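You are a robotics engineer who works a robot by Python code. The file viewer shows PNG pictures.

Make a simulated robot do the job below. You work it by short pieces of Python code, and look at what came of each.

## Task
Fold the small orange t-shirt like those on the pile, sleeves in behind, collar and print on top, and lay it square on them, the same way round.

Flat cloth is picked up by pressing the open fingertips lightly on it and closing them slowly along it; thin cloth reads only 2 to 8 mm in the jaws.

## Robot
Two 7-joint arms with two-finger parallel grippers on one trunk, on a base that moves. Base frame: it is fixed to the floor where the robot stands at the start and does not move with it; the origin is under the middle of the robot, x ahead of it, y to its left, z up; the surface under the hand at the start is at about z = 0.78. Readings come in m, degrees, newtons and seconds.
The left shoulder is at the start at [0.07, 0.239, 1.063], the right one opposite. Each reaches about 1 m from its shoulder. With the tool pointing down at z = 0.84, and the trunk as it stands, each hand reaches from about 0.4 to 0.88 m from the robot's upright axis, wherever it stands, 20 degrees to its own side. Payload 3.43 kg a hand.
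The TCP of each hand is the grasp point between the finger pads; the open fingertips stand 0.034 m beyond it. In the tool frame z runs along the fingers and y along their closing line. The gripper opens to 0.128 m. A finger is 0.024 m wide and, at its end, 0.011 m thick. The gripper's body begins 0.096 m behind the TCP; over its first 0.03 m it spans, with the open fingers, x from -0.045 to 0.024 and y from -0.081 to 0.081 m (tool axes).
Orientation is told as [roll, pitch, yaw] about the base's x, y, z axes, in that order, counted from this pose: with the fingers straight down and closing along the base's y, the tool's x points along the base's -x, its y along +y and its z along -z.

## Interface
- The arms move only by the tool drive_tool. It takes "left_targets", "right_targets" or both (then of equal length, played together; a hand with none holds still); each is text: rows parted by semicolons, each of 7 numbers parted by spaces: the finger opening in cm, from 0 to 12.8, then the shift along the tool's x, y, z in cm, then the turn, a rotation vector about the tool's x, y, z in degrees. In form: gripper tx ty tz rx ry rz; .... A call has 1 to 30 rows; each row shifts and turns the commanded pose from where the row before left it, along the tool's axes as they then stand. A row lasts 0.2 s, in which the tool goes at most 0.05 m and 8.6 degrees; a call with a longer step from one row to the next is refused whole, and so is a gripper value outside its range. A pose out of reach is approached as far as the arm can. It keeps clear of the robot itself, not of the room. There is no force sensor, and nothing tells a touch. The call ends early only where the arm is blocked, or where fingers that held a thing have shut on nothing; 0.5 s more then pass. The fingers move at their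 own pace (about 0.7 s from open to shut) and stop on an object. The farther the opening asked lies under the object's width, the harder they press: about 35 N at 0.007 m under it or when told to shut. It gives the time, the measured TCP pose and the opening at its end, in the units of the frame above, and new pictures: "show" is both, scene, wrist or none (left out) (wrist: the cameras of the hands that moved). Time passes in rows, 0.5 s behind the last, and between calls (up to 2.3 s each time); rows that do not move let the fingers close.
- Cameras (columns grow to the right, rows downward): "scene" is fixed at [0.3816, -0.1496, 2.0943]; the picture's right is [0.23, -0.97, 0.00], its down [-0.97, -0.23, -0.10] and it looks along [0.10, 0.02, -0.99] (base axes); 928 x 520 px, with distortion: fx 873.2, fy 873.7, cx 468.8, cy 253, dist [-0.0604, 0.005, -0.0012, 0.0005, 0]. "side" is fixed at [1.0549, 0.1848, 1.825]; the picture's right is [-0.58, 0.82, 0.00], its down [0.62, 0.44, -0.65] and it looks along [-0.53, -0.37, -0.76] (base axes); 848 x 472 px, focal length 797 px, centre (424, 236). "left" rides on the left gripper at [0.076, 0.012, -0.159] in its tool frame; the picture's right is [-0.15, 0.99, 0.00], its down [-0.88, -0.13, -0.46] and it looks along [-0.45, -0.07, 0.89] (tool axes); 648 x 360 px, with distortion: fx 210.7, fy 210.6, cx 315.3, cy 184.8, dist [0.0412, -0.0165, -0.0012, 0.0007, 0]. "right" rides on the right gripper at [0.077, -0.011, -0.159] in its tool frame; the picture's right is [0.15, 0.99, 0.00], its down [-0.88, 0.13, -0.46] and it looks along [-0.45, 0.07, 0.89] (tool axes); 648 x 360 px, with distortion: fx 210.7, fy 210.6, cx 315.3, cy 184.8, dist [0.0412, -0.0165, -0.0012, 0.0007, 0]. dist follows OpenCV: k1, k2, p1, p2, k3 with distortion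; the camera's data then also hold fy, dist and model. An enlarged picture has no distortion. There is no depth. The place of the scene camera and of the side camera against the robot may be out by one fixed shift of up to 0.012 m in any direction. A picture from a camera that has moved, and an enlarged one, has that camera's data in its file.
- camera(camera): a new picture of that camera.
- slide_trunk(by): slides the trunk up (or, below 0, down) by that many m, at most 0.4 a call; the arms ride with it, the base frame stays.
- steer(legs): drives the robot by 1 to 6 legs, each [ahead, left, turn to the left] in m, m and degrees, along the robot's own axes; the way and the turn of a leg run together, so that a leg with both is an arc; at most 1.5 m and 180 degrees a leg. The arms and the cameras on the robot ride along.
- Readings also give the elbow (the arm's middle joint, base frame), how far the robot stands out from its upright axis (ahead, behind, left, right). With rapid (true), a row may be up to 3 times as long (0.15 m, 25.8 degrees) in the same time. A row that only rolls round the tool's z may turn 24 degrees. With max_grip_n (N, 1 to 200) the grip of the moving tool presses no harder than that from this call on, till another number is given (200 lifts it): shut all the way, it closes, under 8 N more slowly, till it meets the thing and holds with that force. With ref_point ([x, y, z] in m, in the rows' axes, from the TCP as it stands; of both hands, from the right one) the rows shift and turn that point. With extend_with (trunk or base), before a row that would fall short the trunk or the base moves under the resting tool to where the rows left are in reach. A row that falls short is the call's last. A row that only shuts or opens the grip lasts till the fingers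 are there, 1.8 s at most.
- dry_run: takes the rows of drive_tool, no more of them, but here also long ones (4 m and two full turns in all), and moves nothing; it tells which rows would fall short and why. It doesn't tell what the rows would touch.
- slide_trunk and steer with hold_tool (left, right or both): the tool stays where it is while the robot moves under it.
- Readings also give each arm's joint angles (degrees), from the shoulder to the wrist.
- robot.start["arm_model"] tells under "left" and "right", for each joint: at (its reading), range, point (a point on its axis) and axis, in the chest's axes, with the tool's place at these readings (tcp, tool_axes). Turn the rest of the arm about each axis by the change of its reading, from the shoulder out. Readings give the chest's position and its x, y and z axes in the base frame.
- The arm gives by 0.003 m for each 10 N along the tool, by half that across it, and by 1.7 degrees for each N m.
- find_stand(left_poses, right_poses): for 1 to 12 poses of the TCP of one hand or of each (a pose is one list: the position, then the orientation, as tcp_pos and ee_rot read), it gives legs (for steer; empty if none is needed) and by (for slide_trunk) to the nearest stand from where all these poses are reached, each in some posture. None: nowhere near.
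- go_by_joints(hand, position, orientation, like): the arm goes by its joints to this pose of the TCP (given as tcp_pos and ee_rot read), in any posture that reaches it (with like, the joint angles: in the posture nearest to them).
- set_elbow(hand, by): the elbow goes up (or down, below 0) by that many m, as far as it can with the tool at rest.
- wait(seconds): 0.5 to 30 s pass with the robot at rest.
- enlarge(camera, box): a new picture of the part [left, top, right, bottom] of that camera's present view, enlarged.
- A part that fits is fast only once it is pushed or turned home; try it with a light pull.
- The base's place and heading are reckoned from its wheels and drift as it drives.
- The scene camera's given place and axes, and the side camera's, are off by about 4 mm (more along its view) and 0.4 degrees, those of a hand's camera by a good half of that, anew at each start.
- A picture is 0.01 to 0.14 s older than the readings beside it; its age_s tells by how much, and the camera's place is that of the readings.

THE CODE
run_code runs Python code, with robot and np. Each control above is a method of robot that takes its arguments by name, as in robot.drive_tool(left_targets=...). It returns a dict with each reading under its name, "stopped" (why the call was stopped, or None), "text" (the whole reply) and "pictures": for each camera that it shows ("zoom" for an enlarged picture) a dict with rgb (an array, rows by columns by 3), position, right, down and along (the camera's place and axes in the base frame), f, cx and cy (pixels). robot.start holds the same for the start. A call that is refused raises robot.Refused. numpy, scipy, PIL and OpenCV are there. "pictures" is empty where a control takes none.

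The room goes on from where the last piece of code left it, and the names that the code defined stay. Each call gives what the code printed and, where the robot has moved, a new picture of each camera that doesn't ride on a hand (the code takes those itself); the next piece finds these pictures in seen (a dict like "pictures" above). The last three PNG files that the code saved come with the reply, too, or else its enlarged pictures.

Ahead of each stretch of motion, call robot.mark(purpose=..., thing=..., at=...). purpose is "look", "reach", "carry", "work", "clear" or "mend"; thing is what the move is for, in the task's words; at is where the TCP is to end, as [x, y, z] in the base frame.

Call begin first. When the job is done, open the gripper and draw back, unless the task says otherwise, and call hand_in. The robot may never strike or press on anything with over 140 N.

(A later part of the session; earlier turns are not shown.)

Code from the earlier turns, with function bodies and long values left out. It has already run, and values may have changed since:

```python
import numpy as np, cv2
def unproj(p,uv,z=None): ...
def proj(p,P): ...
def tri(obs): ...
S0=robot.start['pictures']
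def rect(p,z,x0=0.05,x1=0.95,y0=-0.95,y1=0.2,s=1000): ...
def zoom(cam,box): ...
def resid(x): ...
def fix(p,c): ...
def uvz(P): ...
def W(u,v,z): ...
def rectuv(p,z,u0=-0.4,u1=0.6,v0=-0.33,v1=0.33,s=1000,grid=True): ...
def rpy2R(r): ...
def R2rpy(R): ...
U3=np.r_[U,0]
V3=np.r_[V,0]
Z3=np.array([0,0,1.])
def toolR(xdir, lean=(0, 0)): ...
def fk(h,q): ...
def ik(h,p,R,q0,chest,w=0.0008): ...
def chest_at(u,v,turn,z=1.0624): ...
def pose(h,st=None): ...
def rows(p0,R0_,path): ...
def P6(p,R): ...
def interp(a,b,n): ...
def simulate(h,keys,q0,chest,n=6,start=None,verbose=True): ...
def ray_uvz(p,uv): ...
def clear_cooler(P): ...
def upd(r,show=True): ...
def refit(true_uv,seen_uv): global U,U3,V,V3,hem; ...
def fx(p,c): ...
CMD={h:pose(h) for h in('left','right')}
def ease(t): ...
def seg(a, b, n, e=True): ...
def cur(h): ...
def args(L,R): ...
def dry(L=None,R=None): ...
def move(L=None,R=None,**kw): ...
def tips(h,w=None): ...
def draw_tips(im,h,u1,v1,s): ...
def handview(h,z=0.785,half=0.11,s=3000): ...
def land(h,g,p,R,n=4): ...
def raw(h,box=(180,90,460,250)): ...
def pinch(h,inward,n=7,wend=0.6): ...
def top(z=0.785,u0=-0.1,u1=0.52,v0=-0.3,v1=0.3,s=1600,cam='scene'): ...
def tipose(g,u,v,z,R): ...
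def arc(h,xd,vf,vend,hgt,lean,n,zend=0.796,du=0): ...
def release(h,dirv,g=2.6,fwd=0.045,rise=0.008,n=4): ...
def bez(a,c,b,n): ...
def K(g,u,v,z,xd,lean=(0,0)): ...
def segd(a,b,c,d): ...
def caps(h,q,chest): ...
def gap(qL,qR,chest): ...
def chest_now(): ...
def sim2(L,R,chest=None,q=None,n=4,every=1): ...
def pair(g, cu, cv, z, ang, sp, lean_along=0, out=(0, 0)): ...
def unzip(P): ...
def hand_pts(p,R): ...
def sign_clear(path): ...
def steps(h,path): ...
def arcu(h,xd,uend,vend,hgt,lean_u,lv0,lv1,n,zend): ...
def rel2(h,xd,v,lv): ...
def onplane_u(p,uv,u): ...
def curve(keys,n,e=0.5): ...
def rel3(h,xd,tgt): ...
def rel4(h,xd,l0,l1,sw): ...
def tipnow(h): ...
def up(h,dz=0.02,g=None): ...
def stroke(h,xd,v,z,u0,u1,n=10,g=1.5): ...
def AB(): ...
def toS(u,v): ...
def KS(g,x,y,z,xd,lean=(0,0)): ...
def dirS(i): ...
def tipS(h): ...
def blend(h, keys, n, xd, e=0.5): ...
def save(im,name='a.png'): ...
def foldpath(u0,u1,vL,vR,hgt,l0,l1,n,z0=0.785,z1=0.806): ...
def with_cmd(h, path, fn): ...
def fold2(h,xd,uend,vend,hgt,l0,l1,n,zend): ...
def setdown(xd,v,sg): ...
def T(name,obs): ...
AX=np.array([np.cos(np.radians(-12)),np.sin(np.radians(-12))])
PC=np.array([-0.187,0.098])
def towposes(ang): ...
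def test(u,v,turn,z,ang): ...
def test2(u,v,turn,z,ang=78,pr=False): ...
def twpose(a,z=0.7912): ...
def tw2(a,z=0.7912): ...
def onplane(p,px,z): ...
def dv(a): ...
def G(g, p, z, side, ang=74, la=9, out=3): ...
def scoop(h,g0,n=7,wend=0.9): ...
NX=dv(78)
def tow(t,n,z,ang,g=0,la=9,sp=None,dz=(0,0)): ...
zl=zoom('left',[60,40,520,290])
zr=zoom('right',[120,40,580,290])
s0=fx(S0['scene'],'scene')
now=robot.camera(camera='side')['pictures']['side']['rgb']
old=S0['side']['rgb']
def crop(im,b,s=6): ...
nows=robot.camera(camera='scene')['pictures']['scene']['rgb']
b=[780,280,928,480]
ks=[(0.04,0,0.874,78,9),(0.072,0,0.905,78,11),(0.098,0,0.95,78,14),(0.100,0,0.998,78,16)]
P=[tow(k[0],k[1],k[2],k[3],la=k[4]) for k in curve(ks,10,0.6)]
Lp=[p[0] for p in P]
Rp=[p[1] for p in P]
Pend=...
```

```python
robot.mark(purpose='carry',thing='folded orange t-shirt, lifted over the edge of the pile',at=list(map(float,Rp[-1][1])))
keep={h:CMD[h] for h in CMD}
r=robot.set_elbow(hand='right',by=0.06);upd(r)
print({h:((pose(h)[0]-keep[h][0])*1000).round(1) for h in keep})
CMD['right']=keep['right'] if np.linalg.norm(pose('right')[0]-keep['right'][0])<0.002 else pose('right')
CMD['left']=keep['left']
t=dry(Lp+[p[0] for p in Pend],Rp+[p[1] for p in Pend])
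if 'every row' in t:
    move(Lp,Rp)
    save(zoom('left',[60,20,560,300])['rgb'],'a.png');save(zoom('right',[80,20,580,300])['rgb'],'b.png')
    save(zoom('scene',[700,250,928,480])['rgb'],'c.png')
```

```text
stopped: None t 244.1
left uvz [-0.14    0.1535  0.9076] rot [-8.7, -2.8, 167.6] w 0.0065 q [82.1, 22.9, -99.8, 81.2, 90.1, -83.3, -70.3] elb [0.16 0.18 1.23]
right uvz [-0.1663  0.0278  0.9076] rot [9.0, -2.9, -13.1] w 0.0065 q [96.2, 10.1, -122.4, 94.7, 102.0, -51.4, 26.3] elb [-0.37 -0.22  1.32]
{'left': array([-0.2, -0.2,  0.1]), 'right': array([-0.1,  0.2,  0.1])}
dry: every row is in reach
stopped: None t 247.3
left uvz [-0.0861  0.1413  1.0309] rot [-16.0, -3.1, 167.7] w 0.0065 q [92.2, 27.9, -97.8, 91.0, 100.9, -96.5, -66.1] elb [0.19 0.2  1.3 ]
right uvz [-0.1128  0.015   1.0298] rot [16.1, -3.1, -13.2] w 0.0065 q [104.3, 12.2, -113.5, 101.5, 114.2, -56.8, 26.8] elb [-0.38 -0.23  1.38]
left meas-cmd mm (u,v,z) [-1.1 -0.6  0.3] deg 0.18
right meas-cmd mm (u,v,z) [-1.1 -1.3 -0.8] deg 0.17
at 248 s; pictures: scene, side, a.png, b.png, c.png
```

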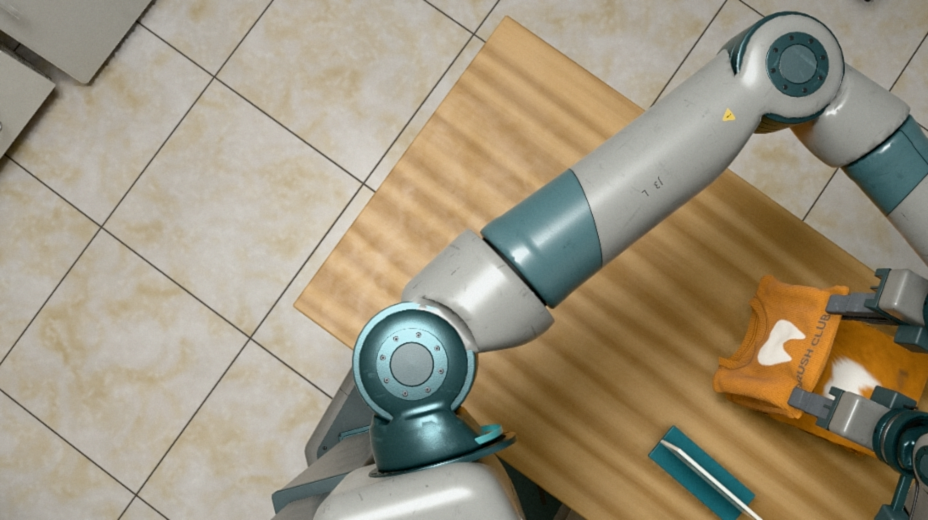

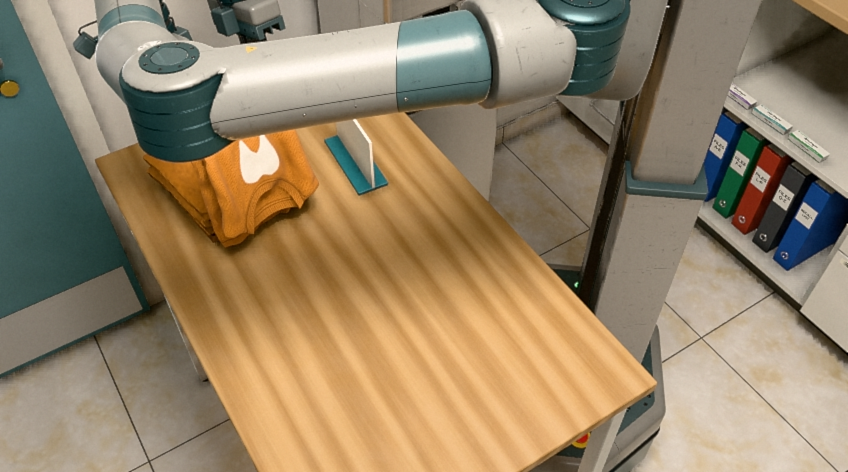

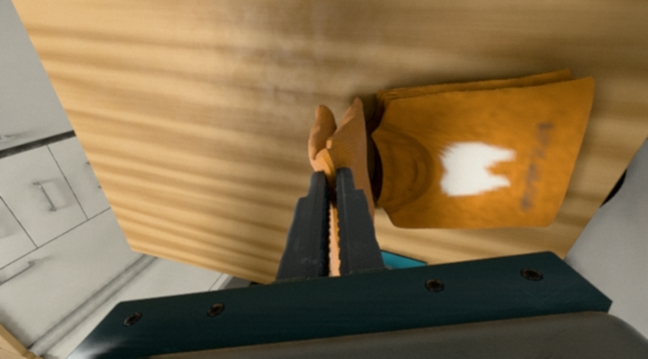

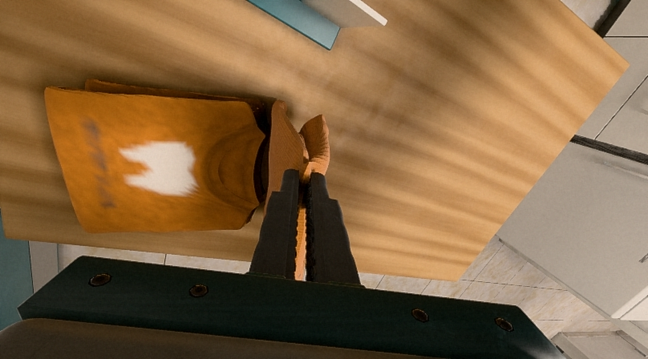

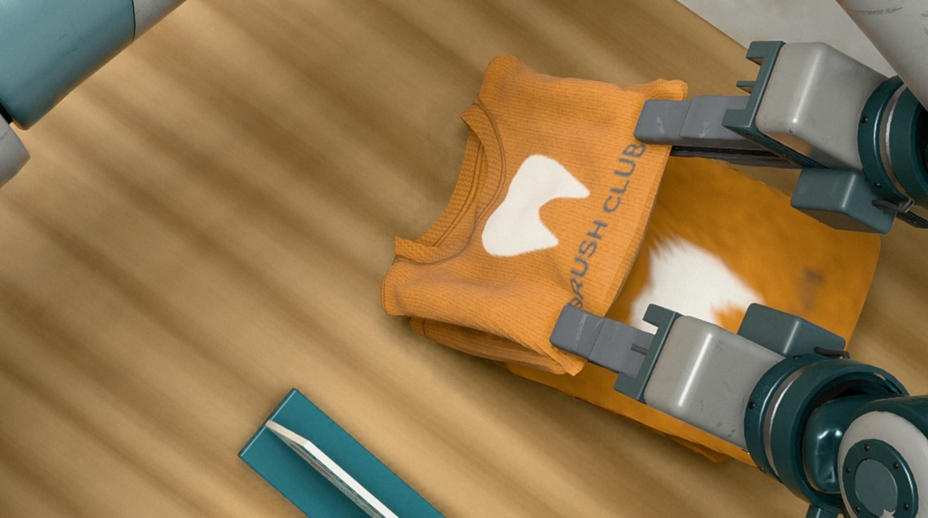

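```python
zl=zoom('left',[270,50,540,220]);zr=zoom('right',[100,60,370,230]);zs=fx(zoom('side',[135,115,355,265]),'side')
save(np.vstack([zl['rgb'],zr['rgb']]),'a.png');save(zs['rgb'],'b.png')
save(np.vstack([rectuv(zl,0.834,-0.36,0.0,-0.04,0.25,1800),rectuv(zr,0.834,-0.36,0.0,-0.04,0.25,1800)]),'c.png')
```

```text
at 248 s; pictures: a.png, b.png, c.png
```

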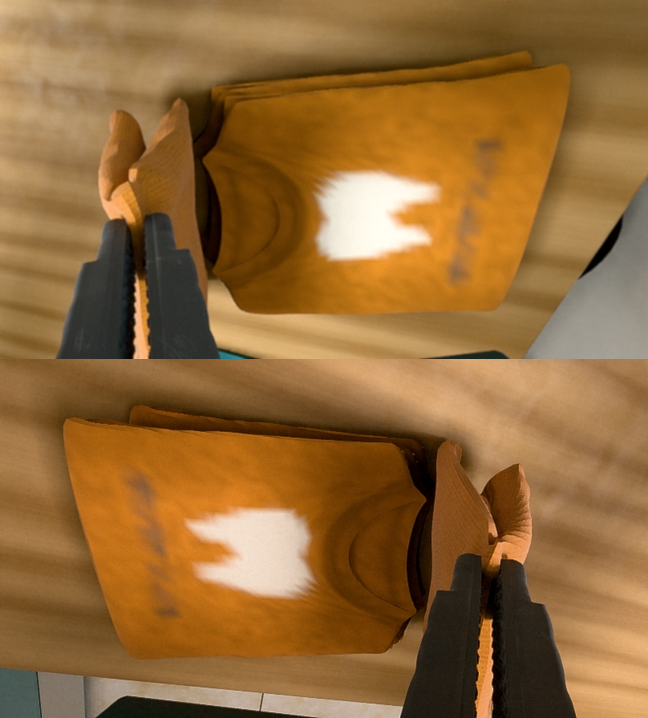

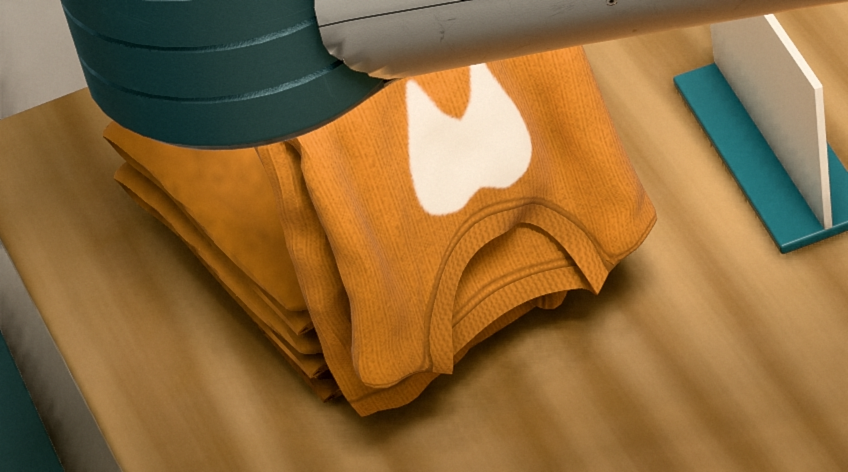

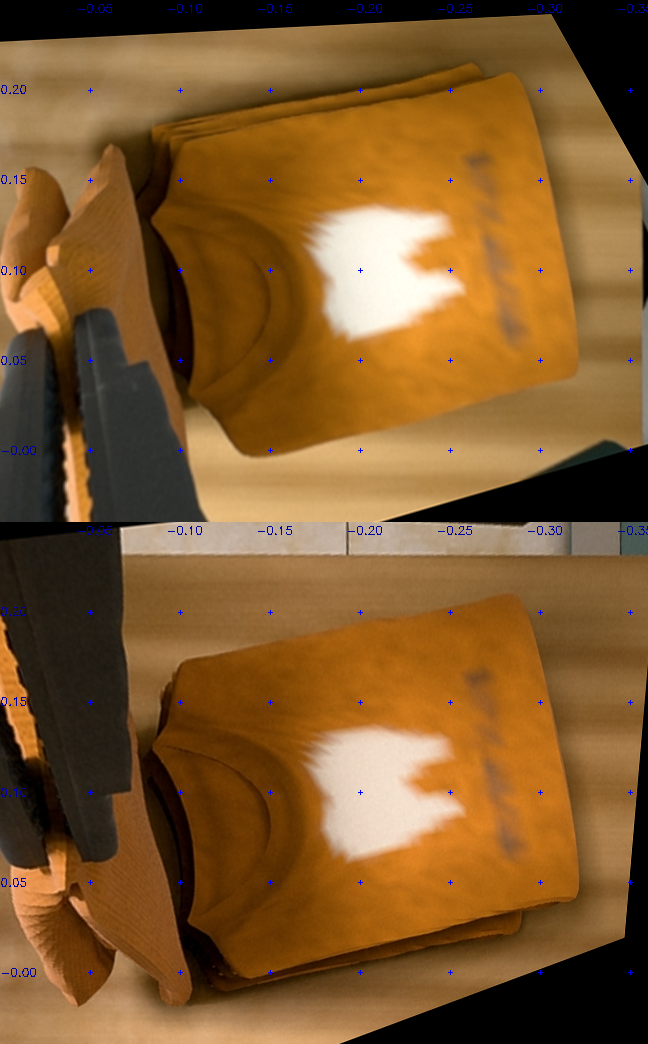

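```python
zc=fx(zoom('scene',[700,250,928,480]),'scene')
def tn(p): return ((p[:2]-PC)@AX).round(3),((p[:2]-PC)@NX).round(3),p[2].round(3)
for nm,o in(('far hem',[(zs,(362,415)),(zl,(180,99))]),('far collar tip',[(zs,(450,373)),(zc,(461,115))]),('near collar tip',[(zs,(598,293)),(zc,(395,237))]),
  ('far shoulder',[(zs,(372,386)),(zc,(503,57)),(zl,(120,110))]),('near shoulder',[(zs,(655,212)),(zc,(385,312)),(zr,(520,105))]),('near hem',[(zc,(412,330)),(zr,(447,81))])):
    print(tn(T(nm,o)))
```

```text
far hem [-0.0545  0.1595  0.7893] [0.0011, 0.0011]
(np.float64(0.117), np.float64(0.088), np.float64(0.789))
far collar tip [-0.021   0.116   0.8309] [0.0006, 0.0006]
(np.float64(0.159), np.float64(0.052), np.float64(0.831))
near collar tip [-0.0309  0.0252  0.8297] [0.0004, 0.0004]
(np.float64(0.168), np.float64(-0.039), np.float64(0.83))
far shoulder [-0.0198  0.1587  0.8465] [0.0026, 0.0018, 0.0017]
(np.float64(0.151), np.float64(0.094), np.float64(0.846))
near shoulder [-0.0482 -0.0207  0.8505] [0.0004, 0.0006, 0.0004]
(np.float64(0.16), np.float64(-0.087), np.float64(0.851))
near hem [-0.0882 -0.0113  0.777 ] [0.0003, 0.0003]
(np.float64(0.119), np.float64(-0.086), np.float64(0.777))
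at 248 s; pictures: 531_zoom.png
```

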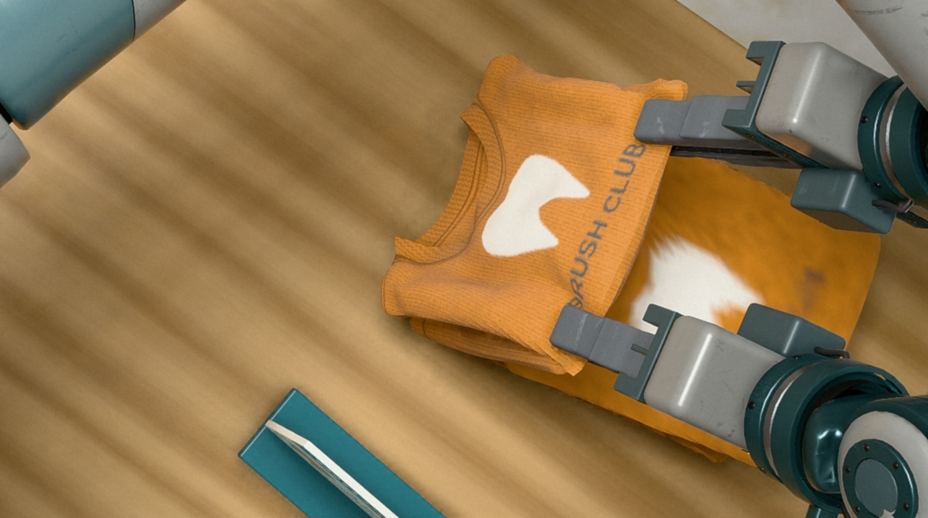

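```python
ks=[(0.100,0,0.998,78,16),(0.078,0,1.019,78,16),(0.035,0,1.020,78,16),(-0.008,0,0.998,78,16),(-0.04,0,0.966,78,15)]
P=[tow(k[0],k[1],k[2],k[3],la=k[4]) for k in curve(ks,11,0.6)];Lp=[p[0] for p in P];Rp=[p[1] for p in P]
Pend=[tow(k[0],k[1],k[2],k[3],la=k[4]) for k in curve([ks[-1],(-0.075,0,0.92,78,12),(-0.10,0,0.875,78,9),(-0.115,0,0.85,78,6),(-0.135,0,0.855,78,0)],12)]
t=dry(Lp+[p[0] for p in Pend],Rp+[p[1] for p in Pend])
if 'every row' in t:
    robot.mark(purpose='carry',thing='folded orange t-shirt, laid on the pile',at=list(map(float,tow(-0.11,0,0.85,78)[1][1])))
    move(Lp,Rp)
    zl=zoom('left',[130,50,480,250]);zr=zoom('right',[160,50,510,250]);zs=fx(zoom('side',[135,115,355,265]),'side');zc=fx(zoom('scene',[700,250,928,480]),'scene')
    save(np.vstack([zl['rgb'],zr['rgb']]),'a.png');save(zs['rgb'],'b.png');save(rectuv(zc,0.84,-0.35,0.05,-0.06,0.24,2200),'c.png')
```

```text
dry: every row is in reach
stopped: None t 251.3
left uvz [-0.2221  0.1705  0.999 ] rot [-14.9, -3.0, 167.5] w 0.0065 q [88.0, 8.0, -96.8, 55.3, 97.2, -97.2, -81.9] elb [0.06 0.14 1.27]
right uvz [-0.2499  0.0435  0.9981] rot [15.0, -3.2, -13.5] w 0.0065 q [98.4, 18.8, -113.3, 86.0, 115.0, -64.4, 7.3] elb [-0.41 -0.26  1.34]
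left meas-cmd mm (u,v,z) [-0.7 -0.4  0.2] deg 0.13
right meas-cmd mm (u,v,z) [-1.8 -1.8 -0.7] deg 0.36
at 251 s; pictures: scene, side, a.png, b.png, c.png
```

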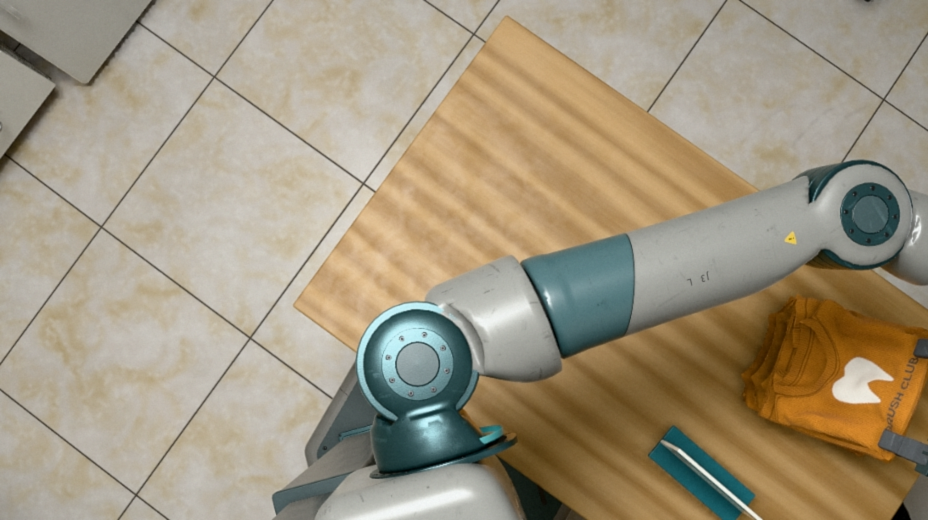

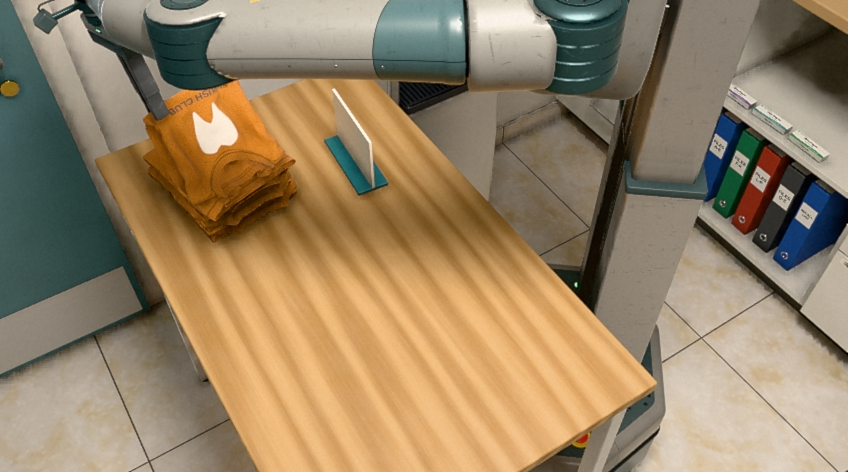

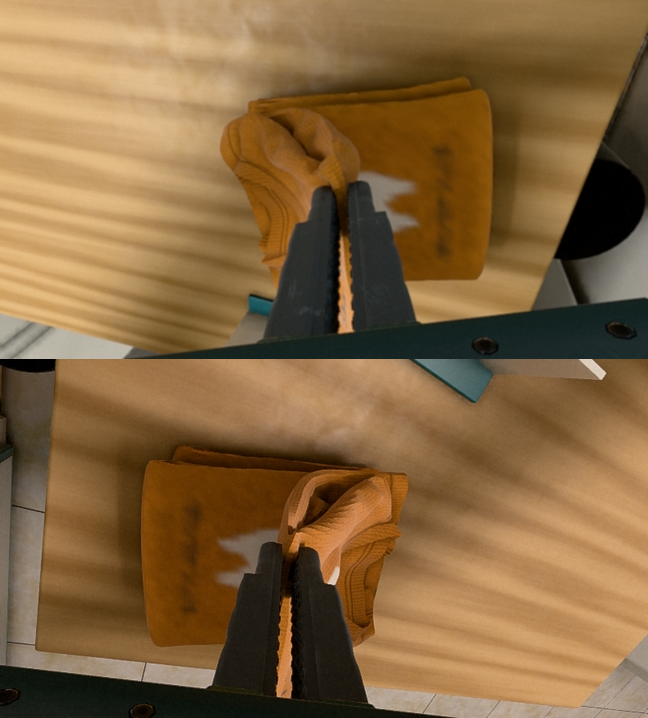

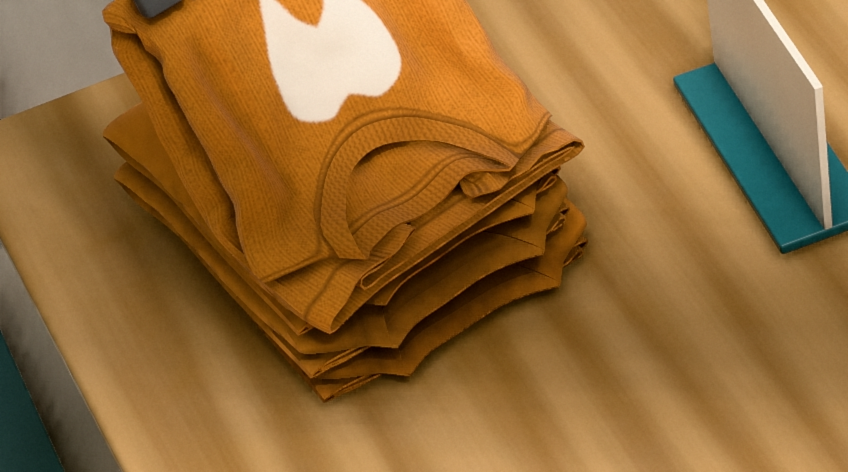

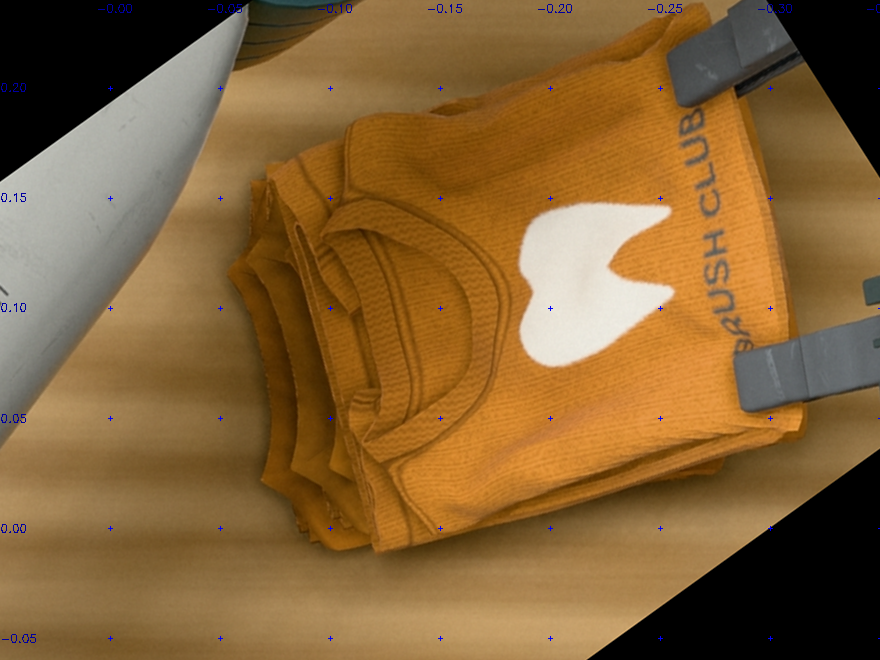

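```python
ks=[(-0.04,0,0.966,78,15),(-0.063,0,0.957,78,14),(-0.087,0,0.920,78,12),(-0.099,0,0.882,78,10),(-0.103,0,0.853,78,8)]
P=[tow(k[0],k[1],k[2],k[3],la=k[4]) for k in curve(ks,11,0.6)];Lp=[p[0] for p in P];Rp=[p[1] for p in P]
if 'every row' in dry(Lp,Rp):
    move(Lp,Rp)
    zl=zoom('left',[130,50,480,250]);zr=zoom('right',[160,50,510,250]);zs=fx(zoom('side',[125,105,345,255]),'side');zc=fx(zoom('scene',[700,250,928,480]),'scene')
    save(np.vstack([zl['rgb'],zr['rgb']]),'a.png');save(zs['rgb'],'b.png');save(rectuv(zc,0.85,-0.35,0.0,-0.06,0.24,2400),'c.png')
```

```text
dry: every row is in reach
stopped: None t 253.9
left uvz [-0.2806  0.1836  0.8896] rot [-7.8, -2.9, 167.6] w 0.0065 q [79.1, -3.1, -98.6, 30.7, 93.5, -84.3, -94.7] elb [-0.    0.07  1.2 ]
right uvz [-0.3082  0.0557  0.8894] rot [8.1, -3.1, -13.1] w 0.0065 q [90.5, 16.2, -118.9, 75.6, 107.2, -58.5, 1.9] elb [-0.4  -0.25  1.28]
left meas-cmd mm (u,v,z) [-1.6  0.4  3. ] deg 0.33
right meas-cmd mm (u,v,z) [-2.5 -1.9  2.8] deg 0.15
at 254 s; pictures: scene, side, a.png, b.png, c.png
```

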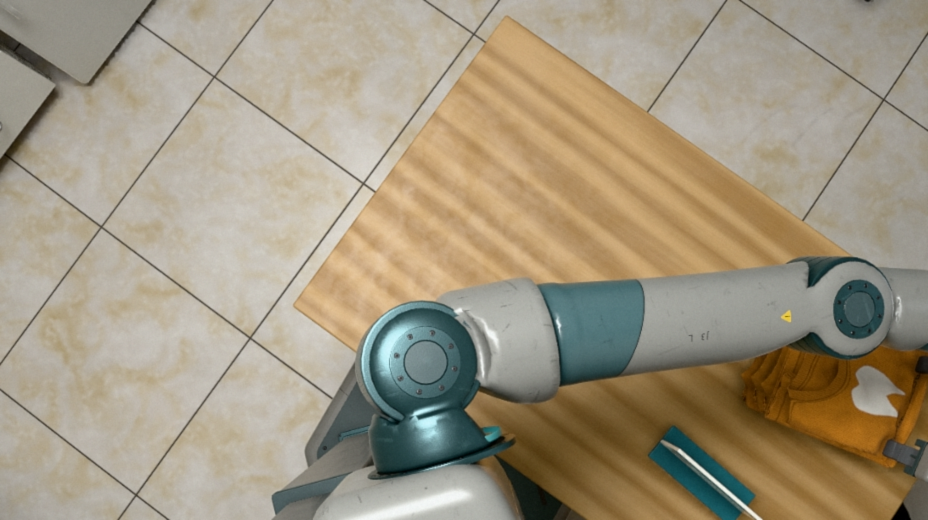

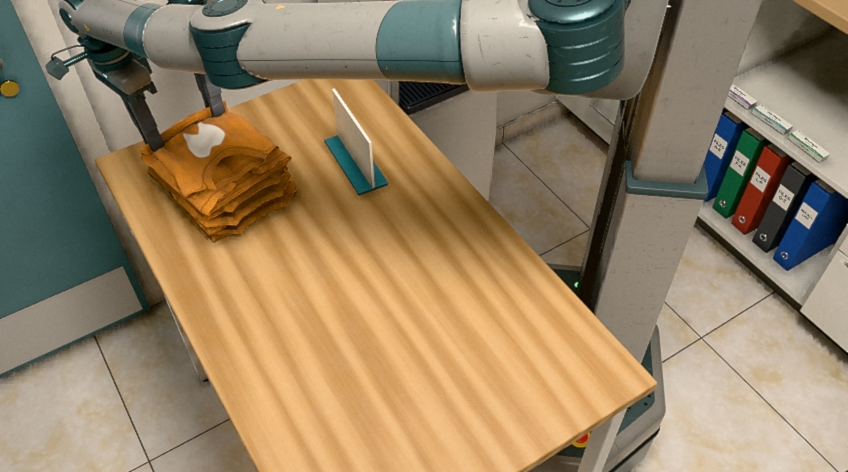

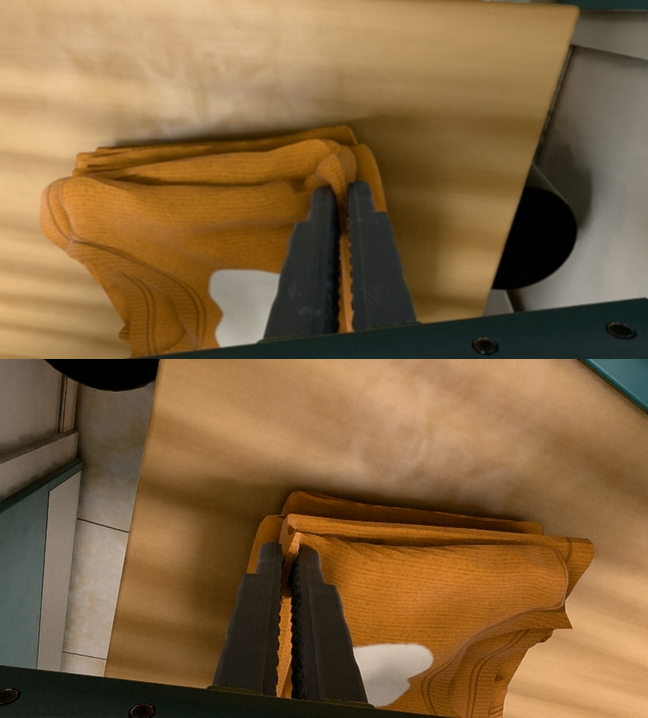

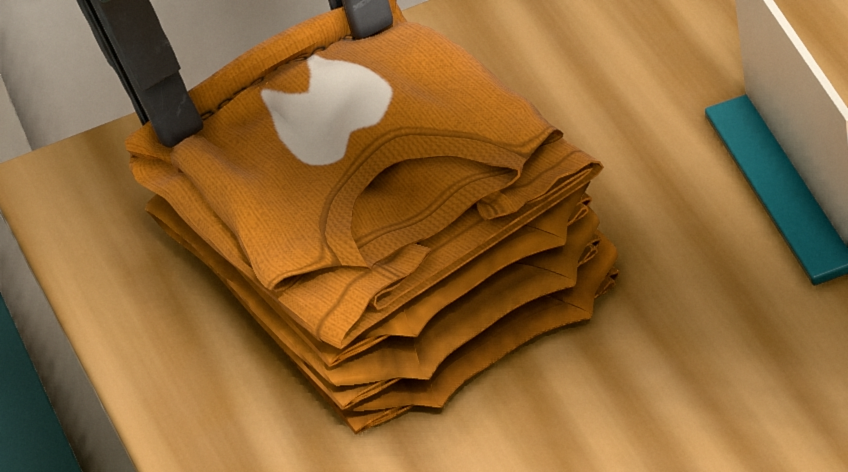

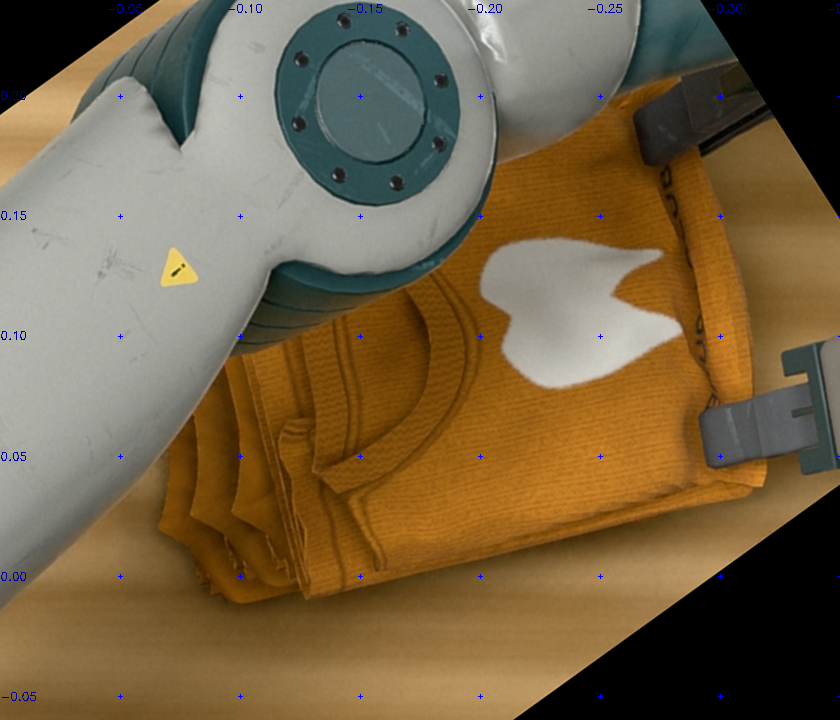

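```python
A3=U3*AX[0]+V3*AX[1]
def letgo(side):
    i=0 if side>0 else 1;out=[]
    for g,z,la in((0,0.857,8),(1.6,0.858,7),(2.6,0.858,5),(3.6,0.859,3),(4.0,0.866,2),(4.0,0.882,1)):
        out.append(tow(-0.1035-max(0,g-0.8)/200,0,z,78,g=g,la=la)[i])
    end=tow(-0.035,0,0.925,78,g=3.0,la=2,sp=0.15)[i]
    return out+bez(out[-1],out[-1][1]+Z3*0.045,end,7)
Lp=letgo(1);Rp=letgo(-1)
print(steps('left',Lp),steps('right',Rp))
if 'every row' in dry(Lp,Rp):
    robot.mark(purpose='clear',thing='fold of the orange t-shirt on the pile',at=list(map(float,Rp[-1][1])))
    move(Lp,Rp)
    zl=zoom('left',[130,50,480,250]);zr=zoom('right',[160,50,510,250]);zs=fx(zoom('side',[125,105,345,255]),'side');zc=fx(zoom('scene',[700,250,928,480]),'scene')
    save(np.vstack([zl['rgb'],zr['rgb']]),'a.png');save(zs['rgb'],'b.png');save(rectuv(zc,0.86,-0.35,0.0,-0.06,0.24,2400),'c.png')
```

```text
[0.02 2.  ] [0.02 2.  ]
dry: every row is in reach
stopped: None t 257.2
left uvz [-0.2067  0.1806  0.9592] rot [-2.1, -2.7, 167.3] w 0.0296 q [86.7, 18.3, -98.9, 72.2, 93.0, -80.7, -75.4] elb [0.12 0.17 1.26]
right uvz [-0.2398  0.0287  0.9584] rot [2.0, -3.1, -12.9] w 0.0308 q [101.9, 14.8, -122.2, 95.6, 100.5, -56.7, 23.7] elb [-0.39 -0.24  1.36]
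left meas-cmd mm (u,v,z) [-0.2  0.   0.3] deg 0.32
right meas-cmd mm (u,v,z) [-1.5 -1.7 -0.5] deg 0.10
at 257 s; pictures: scene, side, a.png, b.png, c.png
```

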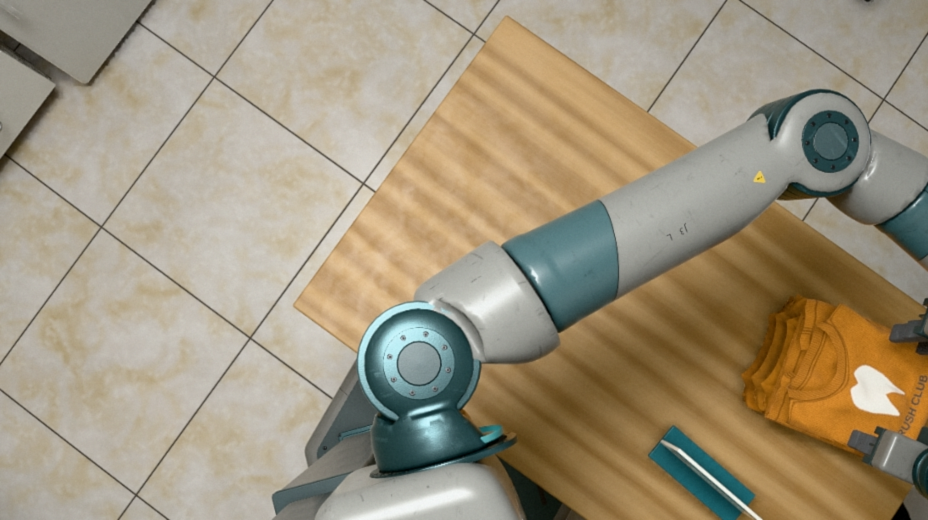

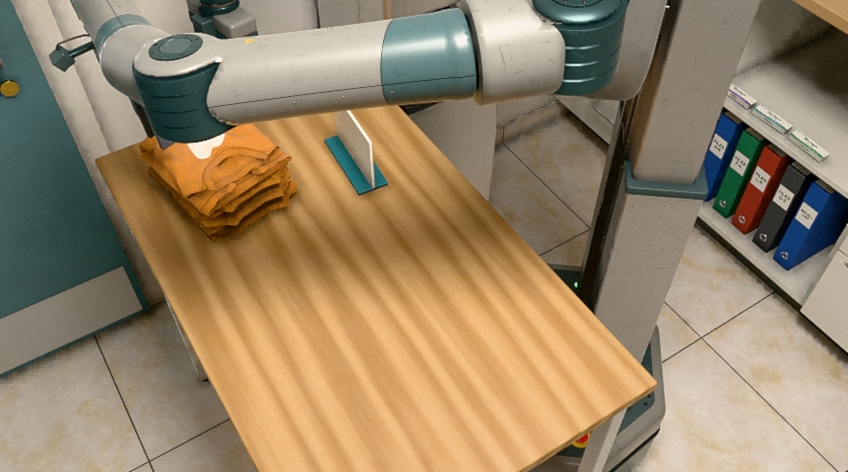

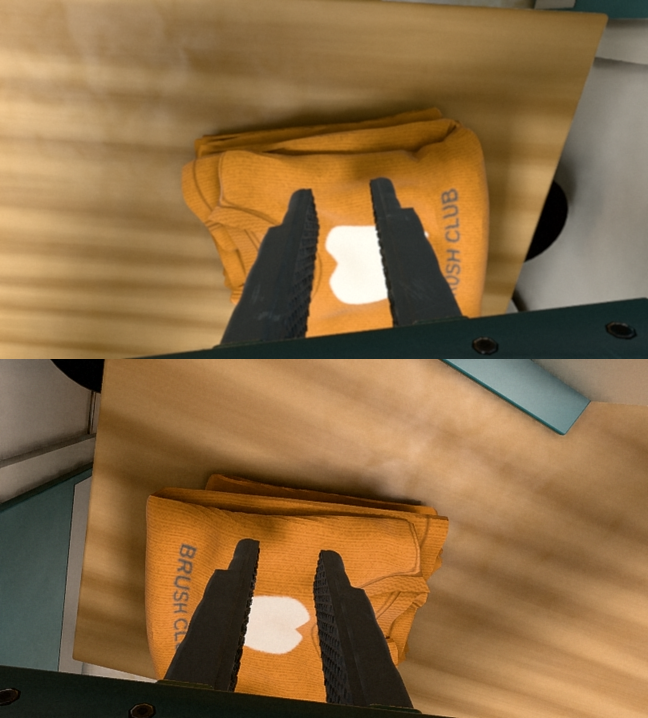

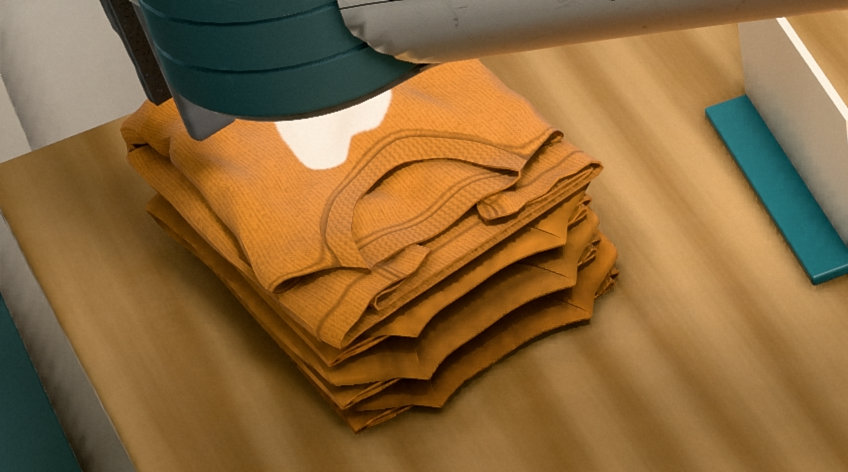

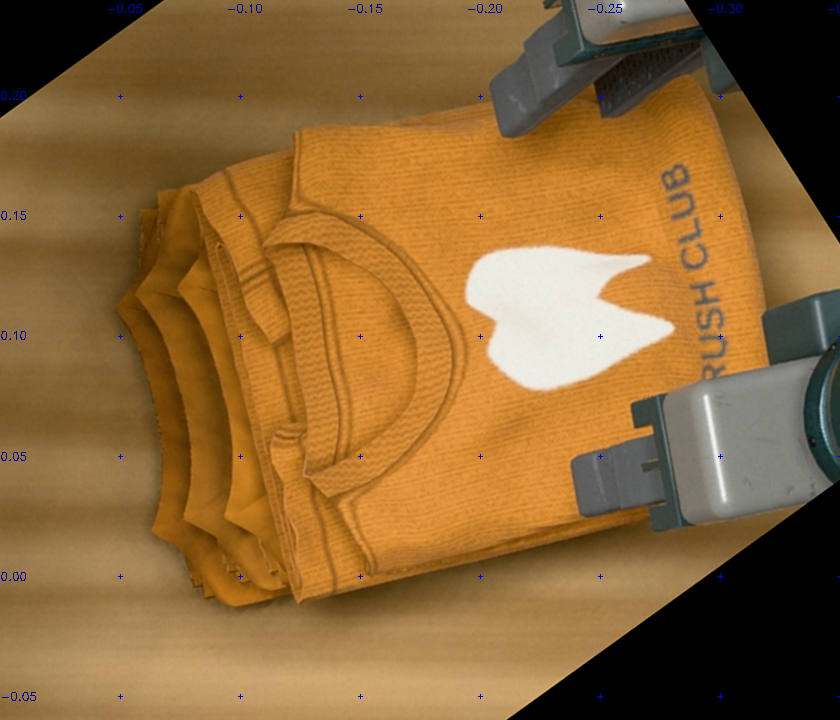

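```python
zc=fx(zoom('scene',[700,250,928,480]),'scene')
def cpx(u,v,z): return proj(zc,[W(u,v,z)])[0]
def rc(x,y,z=0.86,u1=0.0,v1=0.24,s=2400): return cpx(u1-x/s,v1-y/s,z)
for nm,o in(('far shoulder',[(zs,(273,290)),(zc,rc(294,131)),(zl,(221,152))]),('near shoulder',[(zs,(561,132)),(zc,rc(372,574)),(zr,(417,160))]),
 ('far collar tip',[(zs,(372,268)),(zc,rc(264,245))]),('near collar tip',[(zs,(517,183)),(zc,rc(305,474)),(zr,(431,240))]),
 ('far hem',[(zs,(338,347)),(zc,rc(191,187))]),('near hem',[(zs,(603,166)),(zc,rc(299,603)),(zr,(447,158))]),
 ('top shirt far tip',[(zs,(416,335)),(zc,rc(178,290))]),('top shirt near tip',[(zs,(564,244)),(zc,rc(225,516))]),
 ('2nd far tip',[(zs,(430,378)),(zc,rc(136,294))]),('2nd near tip',[(zs,(574,286)),(zc,rc(184,516))]),
 ('3rd far tip',[(zs,(441,407)),(zc,rc(115,311))]),('3rd near tip',[(zs,(589,319)),(zc,rc(152,531))]),
 ('far fold corner',[(zs,(123,130)),(zl,(470,132)),(zc,rc(692,78))]),('tooth top notch',[(zs,(352,133)),(zc,rc(495,320)),(zl,(338,264)),(zr,(296,266))])):
    print('   ',np.array(tn(T(nm,o))))
```

```text
far shoulder [-0.1218  0.1835  0.8638] [0.0018, 0.001, 0.0011]
    [0.046 0.097 0.864]
near shoulder [-0.1547 -0.0004  0.859 ] [0.0013, 0.0015, 0.0026]
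    [ 0.052 -0.09   0.859]
far collar tip [-0.1061  0.1342  0.8688] [0.0019, 0.0019]
    [0.072 0.052 0.869]
near collar tip [-0.1209  0.0423  0.8722] [0.0021, 0.0028, 0.0023]
    [ 0.076 -0.041  0.872]
far hem [-0.0835  0.1656  0.8463] [0.0001, 0.0001]
    [0.087 0.088 0.846]
near hem [-0.1288 -0.01    0.848 ] [0.0006, 0.0003, 0.0005]
    [ 0.079 -0.093  0.848]
top shirt far tip [-0.0816  0.1252  0.8332] [0.0002, 0.0002]
    [0.097 0.048 0.833]
top shirt near tip [-0.1021  0.0291  0.8314] [0.0003, 0.0003]
    [ 0.097 -0.05   0.831]
2nd far tip [-0.0689  0.1275  0.8126] [0.0009, 0.0009]
    [0.109 0.053 0.813]
2nd near tip [-0.0906  0.0321  0.8099] [0.0006, 0.0006]
    [ 0.108 -0.044  0.81 ]
3rd far tip [-0.0662  0.1258  0.7899] [0.0001, 0.0001]
    [0.112 0.052 0.79 ]
3rd near tip [-0.083   0.0293  0.788 ] [0.0001, 0.0001]
    [ 0.116 -0.046  0.788]
far fold corner [-0.2872  0.2069  0.8593] [0.0013, 0.001, 0.0015]
    [-0.121  0.086  0.859]
tooth top notch [-0.2046  0.103   0.8682] [0.0017, 0.0024, 0.0012, 0.0012]
    [-0.018  0.001  0.868]
at 257 s; pictures: 553_zoom.png
```

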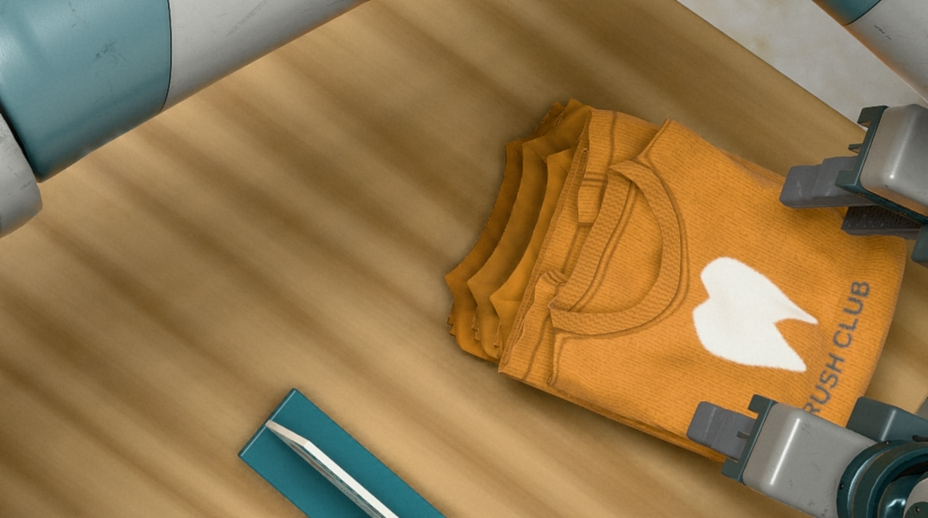

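```python
def Q(g,t,n,z,side,la=0,out=2):
    return G(g,PC+AX*t+NX*n,z,side,78,la,out)
aL=Q(2.8,0.027,0.072,0.8552,1);aR=Q(2.8,0.032,-0.066,0.8558,-1)
hL=(2.8,aL[1]+Z3*0.025,aL[2]);hR=(2.8,aR[1]+Z3*0.025,aR[2])
Lp=bez(cur('left'),hL[1]+Z3*0.035,hL,6)+seg(hL,aL,4);Rp=bez(cur('right'),hR[1]+Z3*0.035,hR,6)+seg(hR,aR,4)
if 'every row' in dry(Lp,Rp):
    robot.mark(purpose='reach',thing='shoulders of the orange t-shirt, to square its collar with the pile',at=list(map(float,aR[1])))
    move(Lp,Rp)
    save(np.vstack([zoom('left',[180,60,460,220])['rgb'],zoom('right',[180,60,460,220])['rgb']]),'a.png')
    zc=fx(zoom('scene',[700,250,928,480]),'scene');save(rectuv(zc,0.86,-0.35,0.0,-0.06,0.24,2400),'c.png')
```

```text
dry: every row is in reach
stopped: None t 260.5
left uvz [-0.145   0.1644  0.8897] rot [0.2, -1.9, 167.1] w 0.0285 q [81.7, 26.4, -101.9, 85.9, 85.0, -73.1, -68.4] elb [0.18 0.19 1.23]
right uvz [-0.17    0.024   0.8898] rot [-0.3, -1.9, -12.7] w 0.0277 q [97.0, 6.1, -125.9, 96.9, 91.6, -53.1, 37.6] elb [-0.35 -0.2   1.32]
left meas-cmd mm (u,v,z) [0.4 0.4 0.5] deg 0.31
right meas-cmd mm (u,v,z) [-0.3 -1.6  0. ] deg 0.32
at 261 s; pictures: scene, side, a.png, c.png
```

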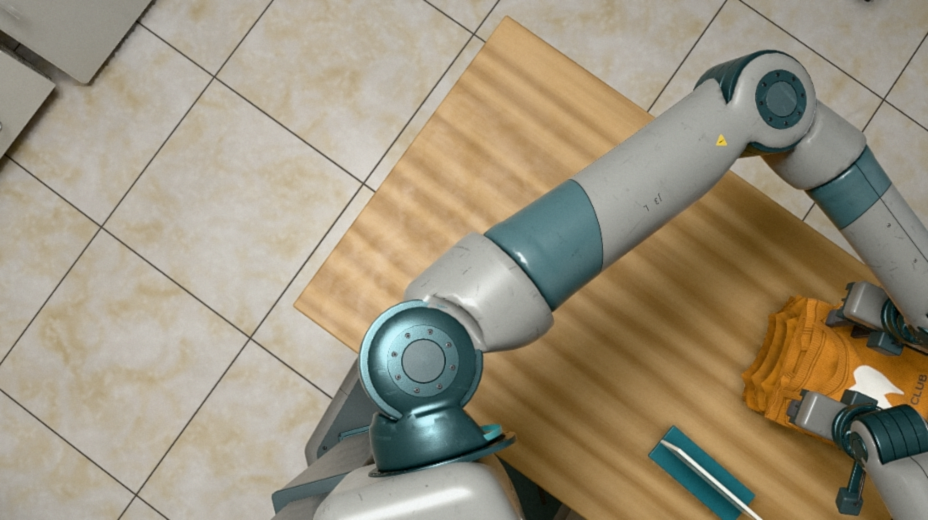

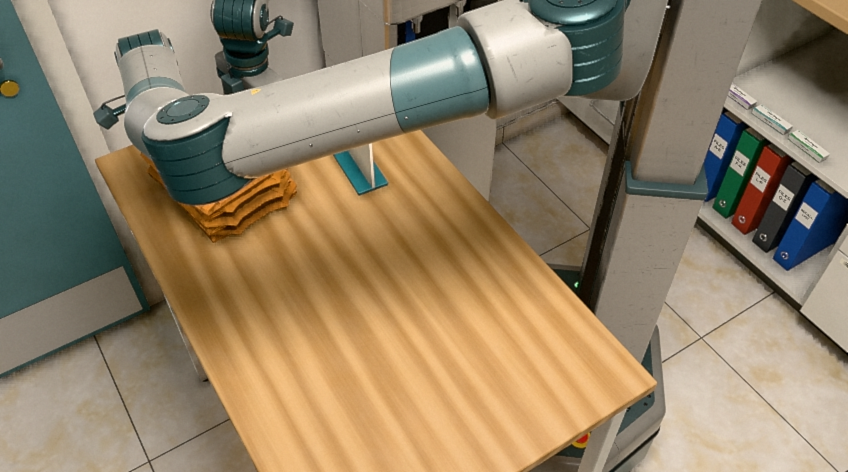

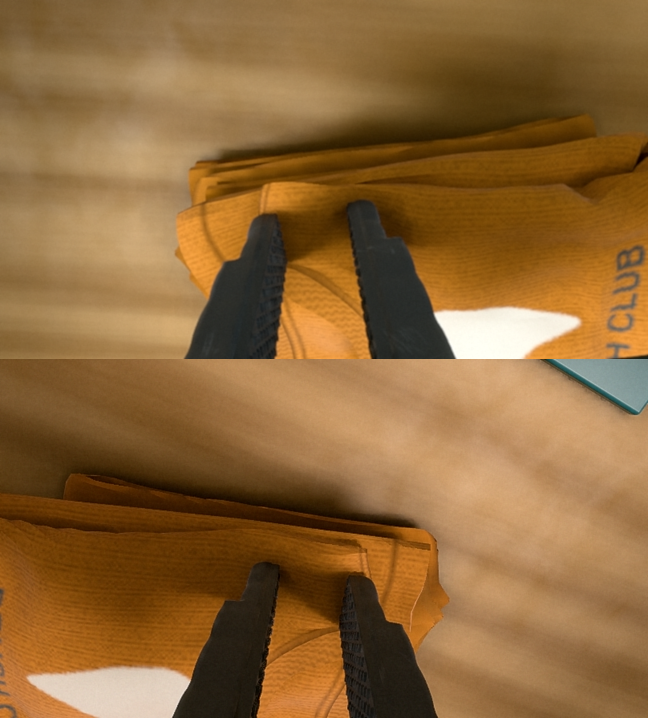

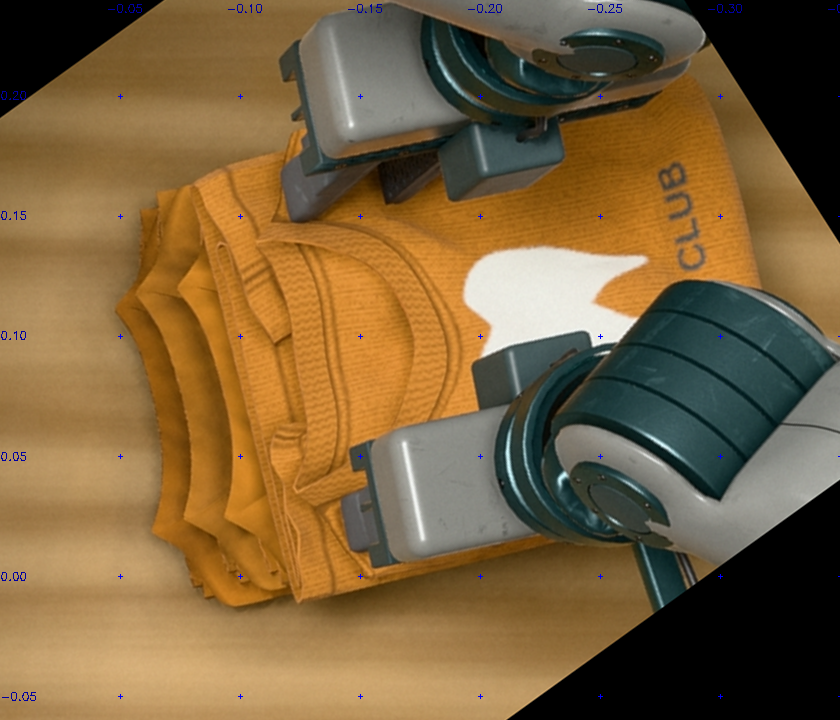

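```python
def soft(h,dz):
    g,p,R=cur(h);p=p-Z3*dz
    return [(gg,p,R) for gg in(2.8,2.4,2.0,1.6,1.2,0,0)]
move(soft('left',0.0014),soft('right',0.0010))
save(np.vstack([zoom('left',[180,60,460,220])['rgb'],zoom('right',[180,60,460,220])['rgb']]),'a.png')
zc=fx(zoom('scene',[700,250,928,480]),'scene');save(rectuv(zc,0.86,-0.35,0.0,-0.06,0.24,2400),'c.png')
```

```text
stopped: None t 267.1
left uvz [-0.1453  0.1639  0.8882] rot [0.0, -1.7, 167.1] w 0.0038 q [81.6, 26.2, -101.9, 85.7, 84.8, -73.2, -68.3] elb [0.18 0.19 1.22]
right uvz [-0.17    0.0239  0.889 ] rot [0.0, -2.2, -12.6] w 0.003 q [96.8, 6.4, -125.7, 96.9, 91.5, -52.8, 37.3] elb [-0.35 -0.2   1.32]
left meas-cmd mm (u,v,z) [ 0.1 -0.1  0.4] deg 0.37
right meas-cmd mm (u,v,z) [-0.3 -1.7  0.2] deg 0.21
at 267 s; pictures: scene, side, a.png, c.png
```

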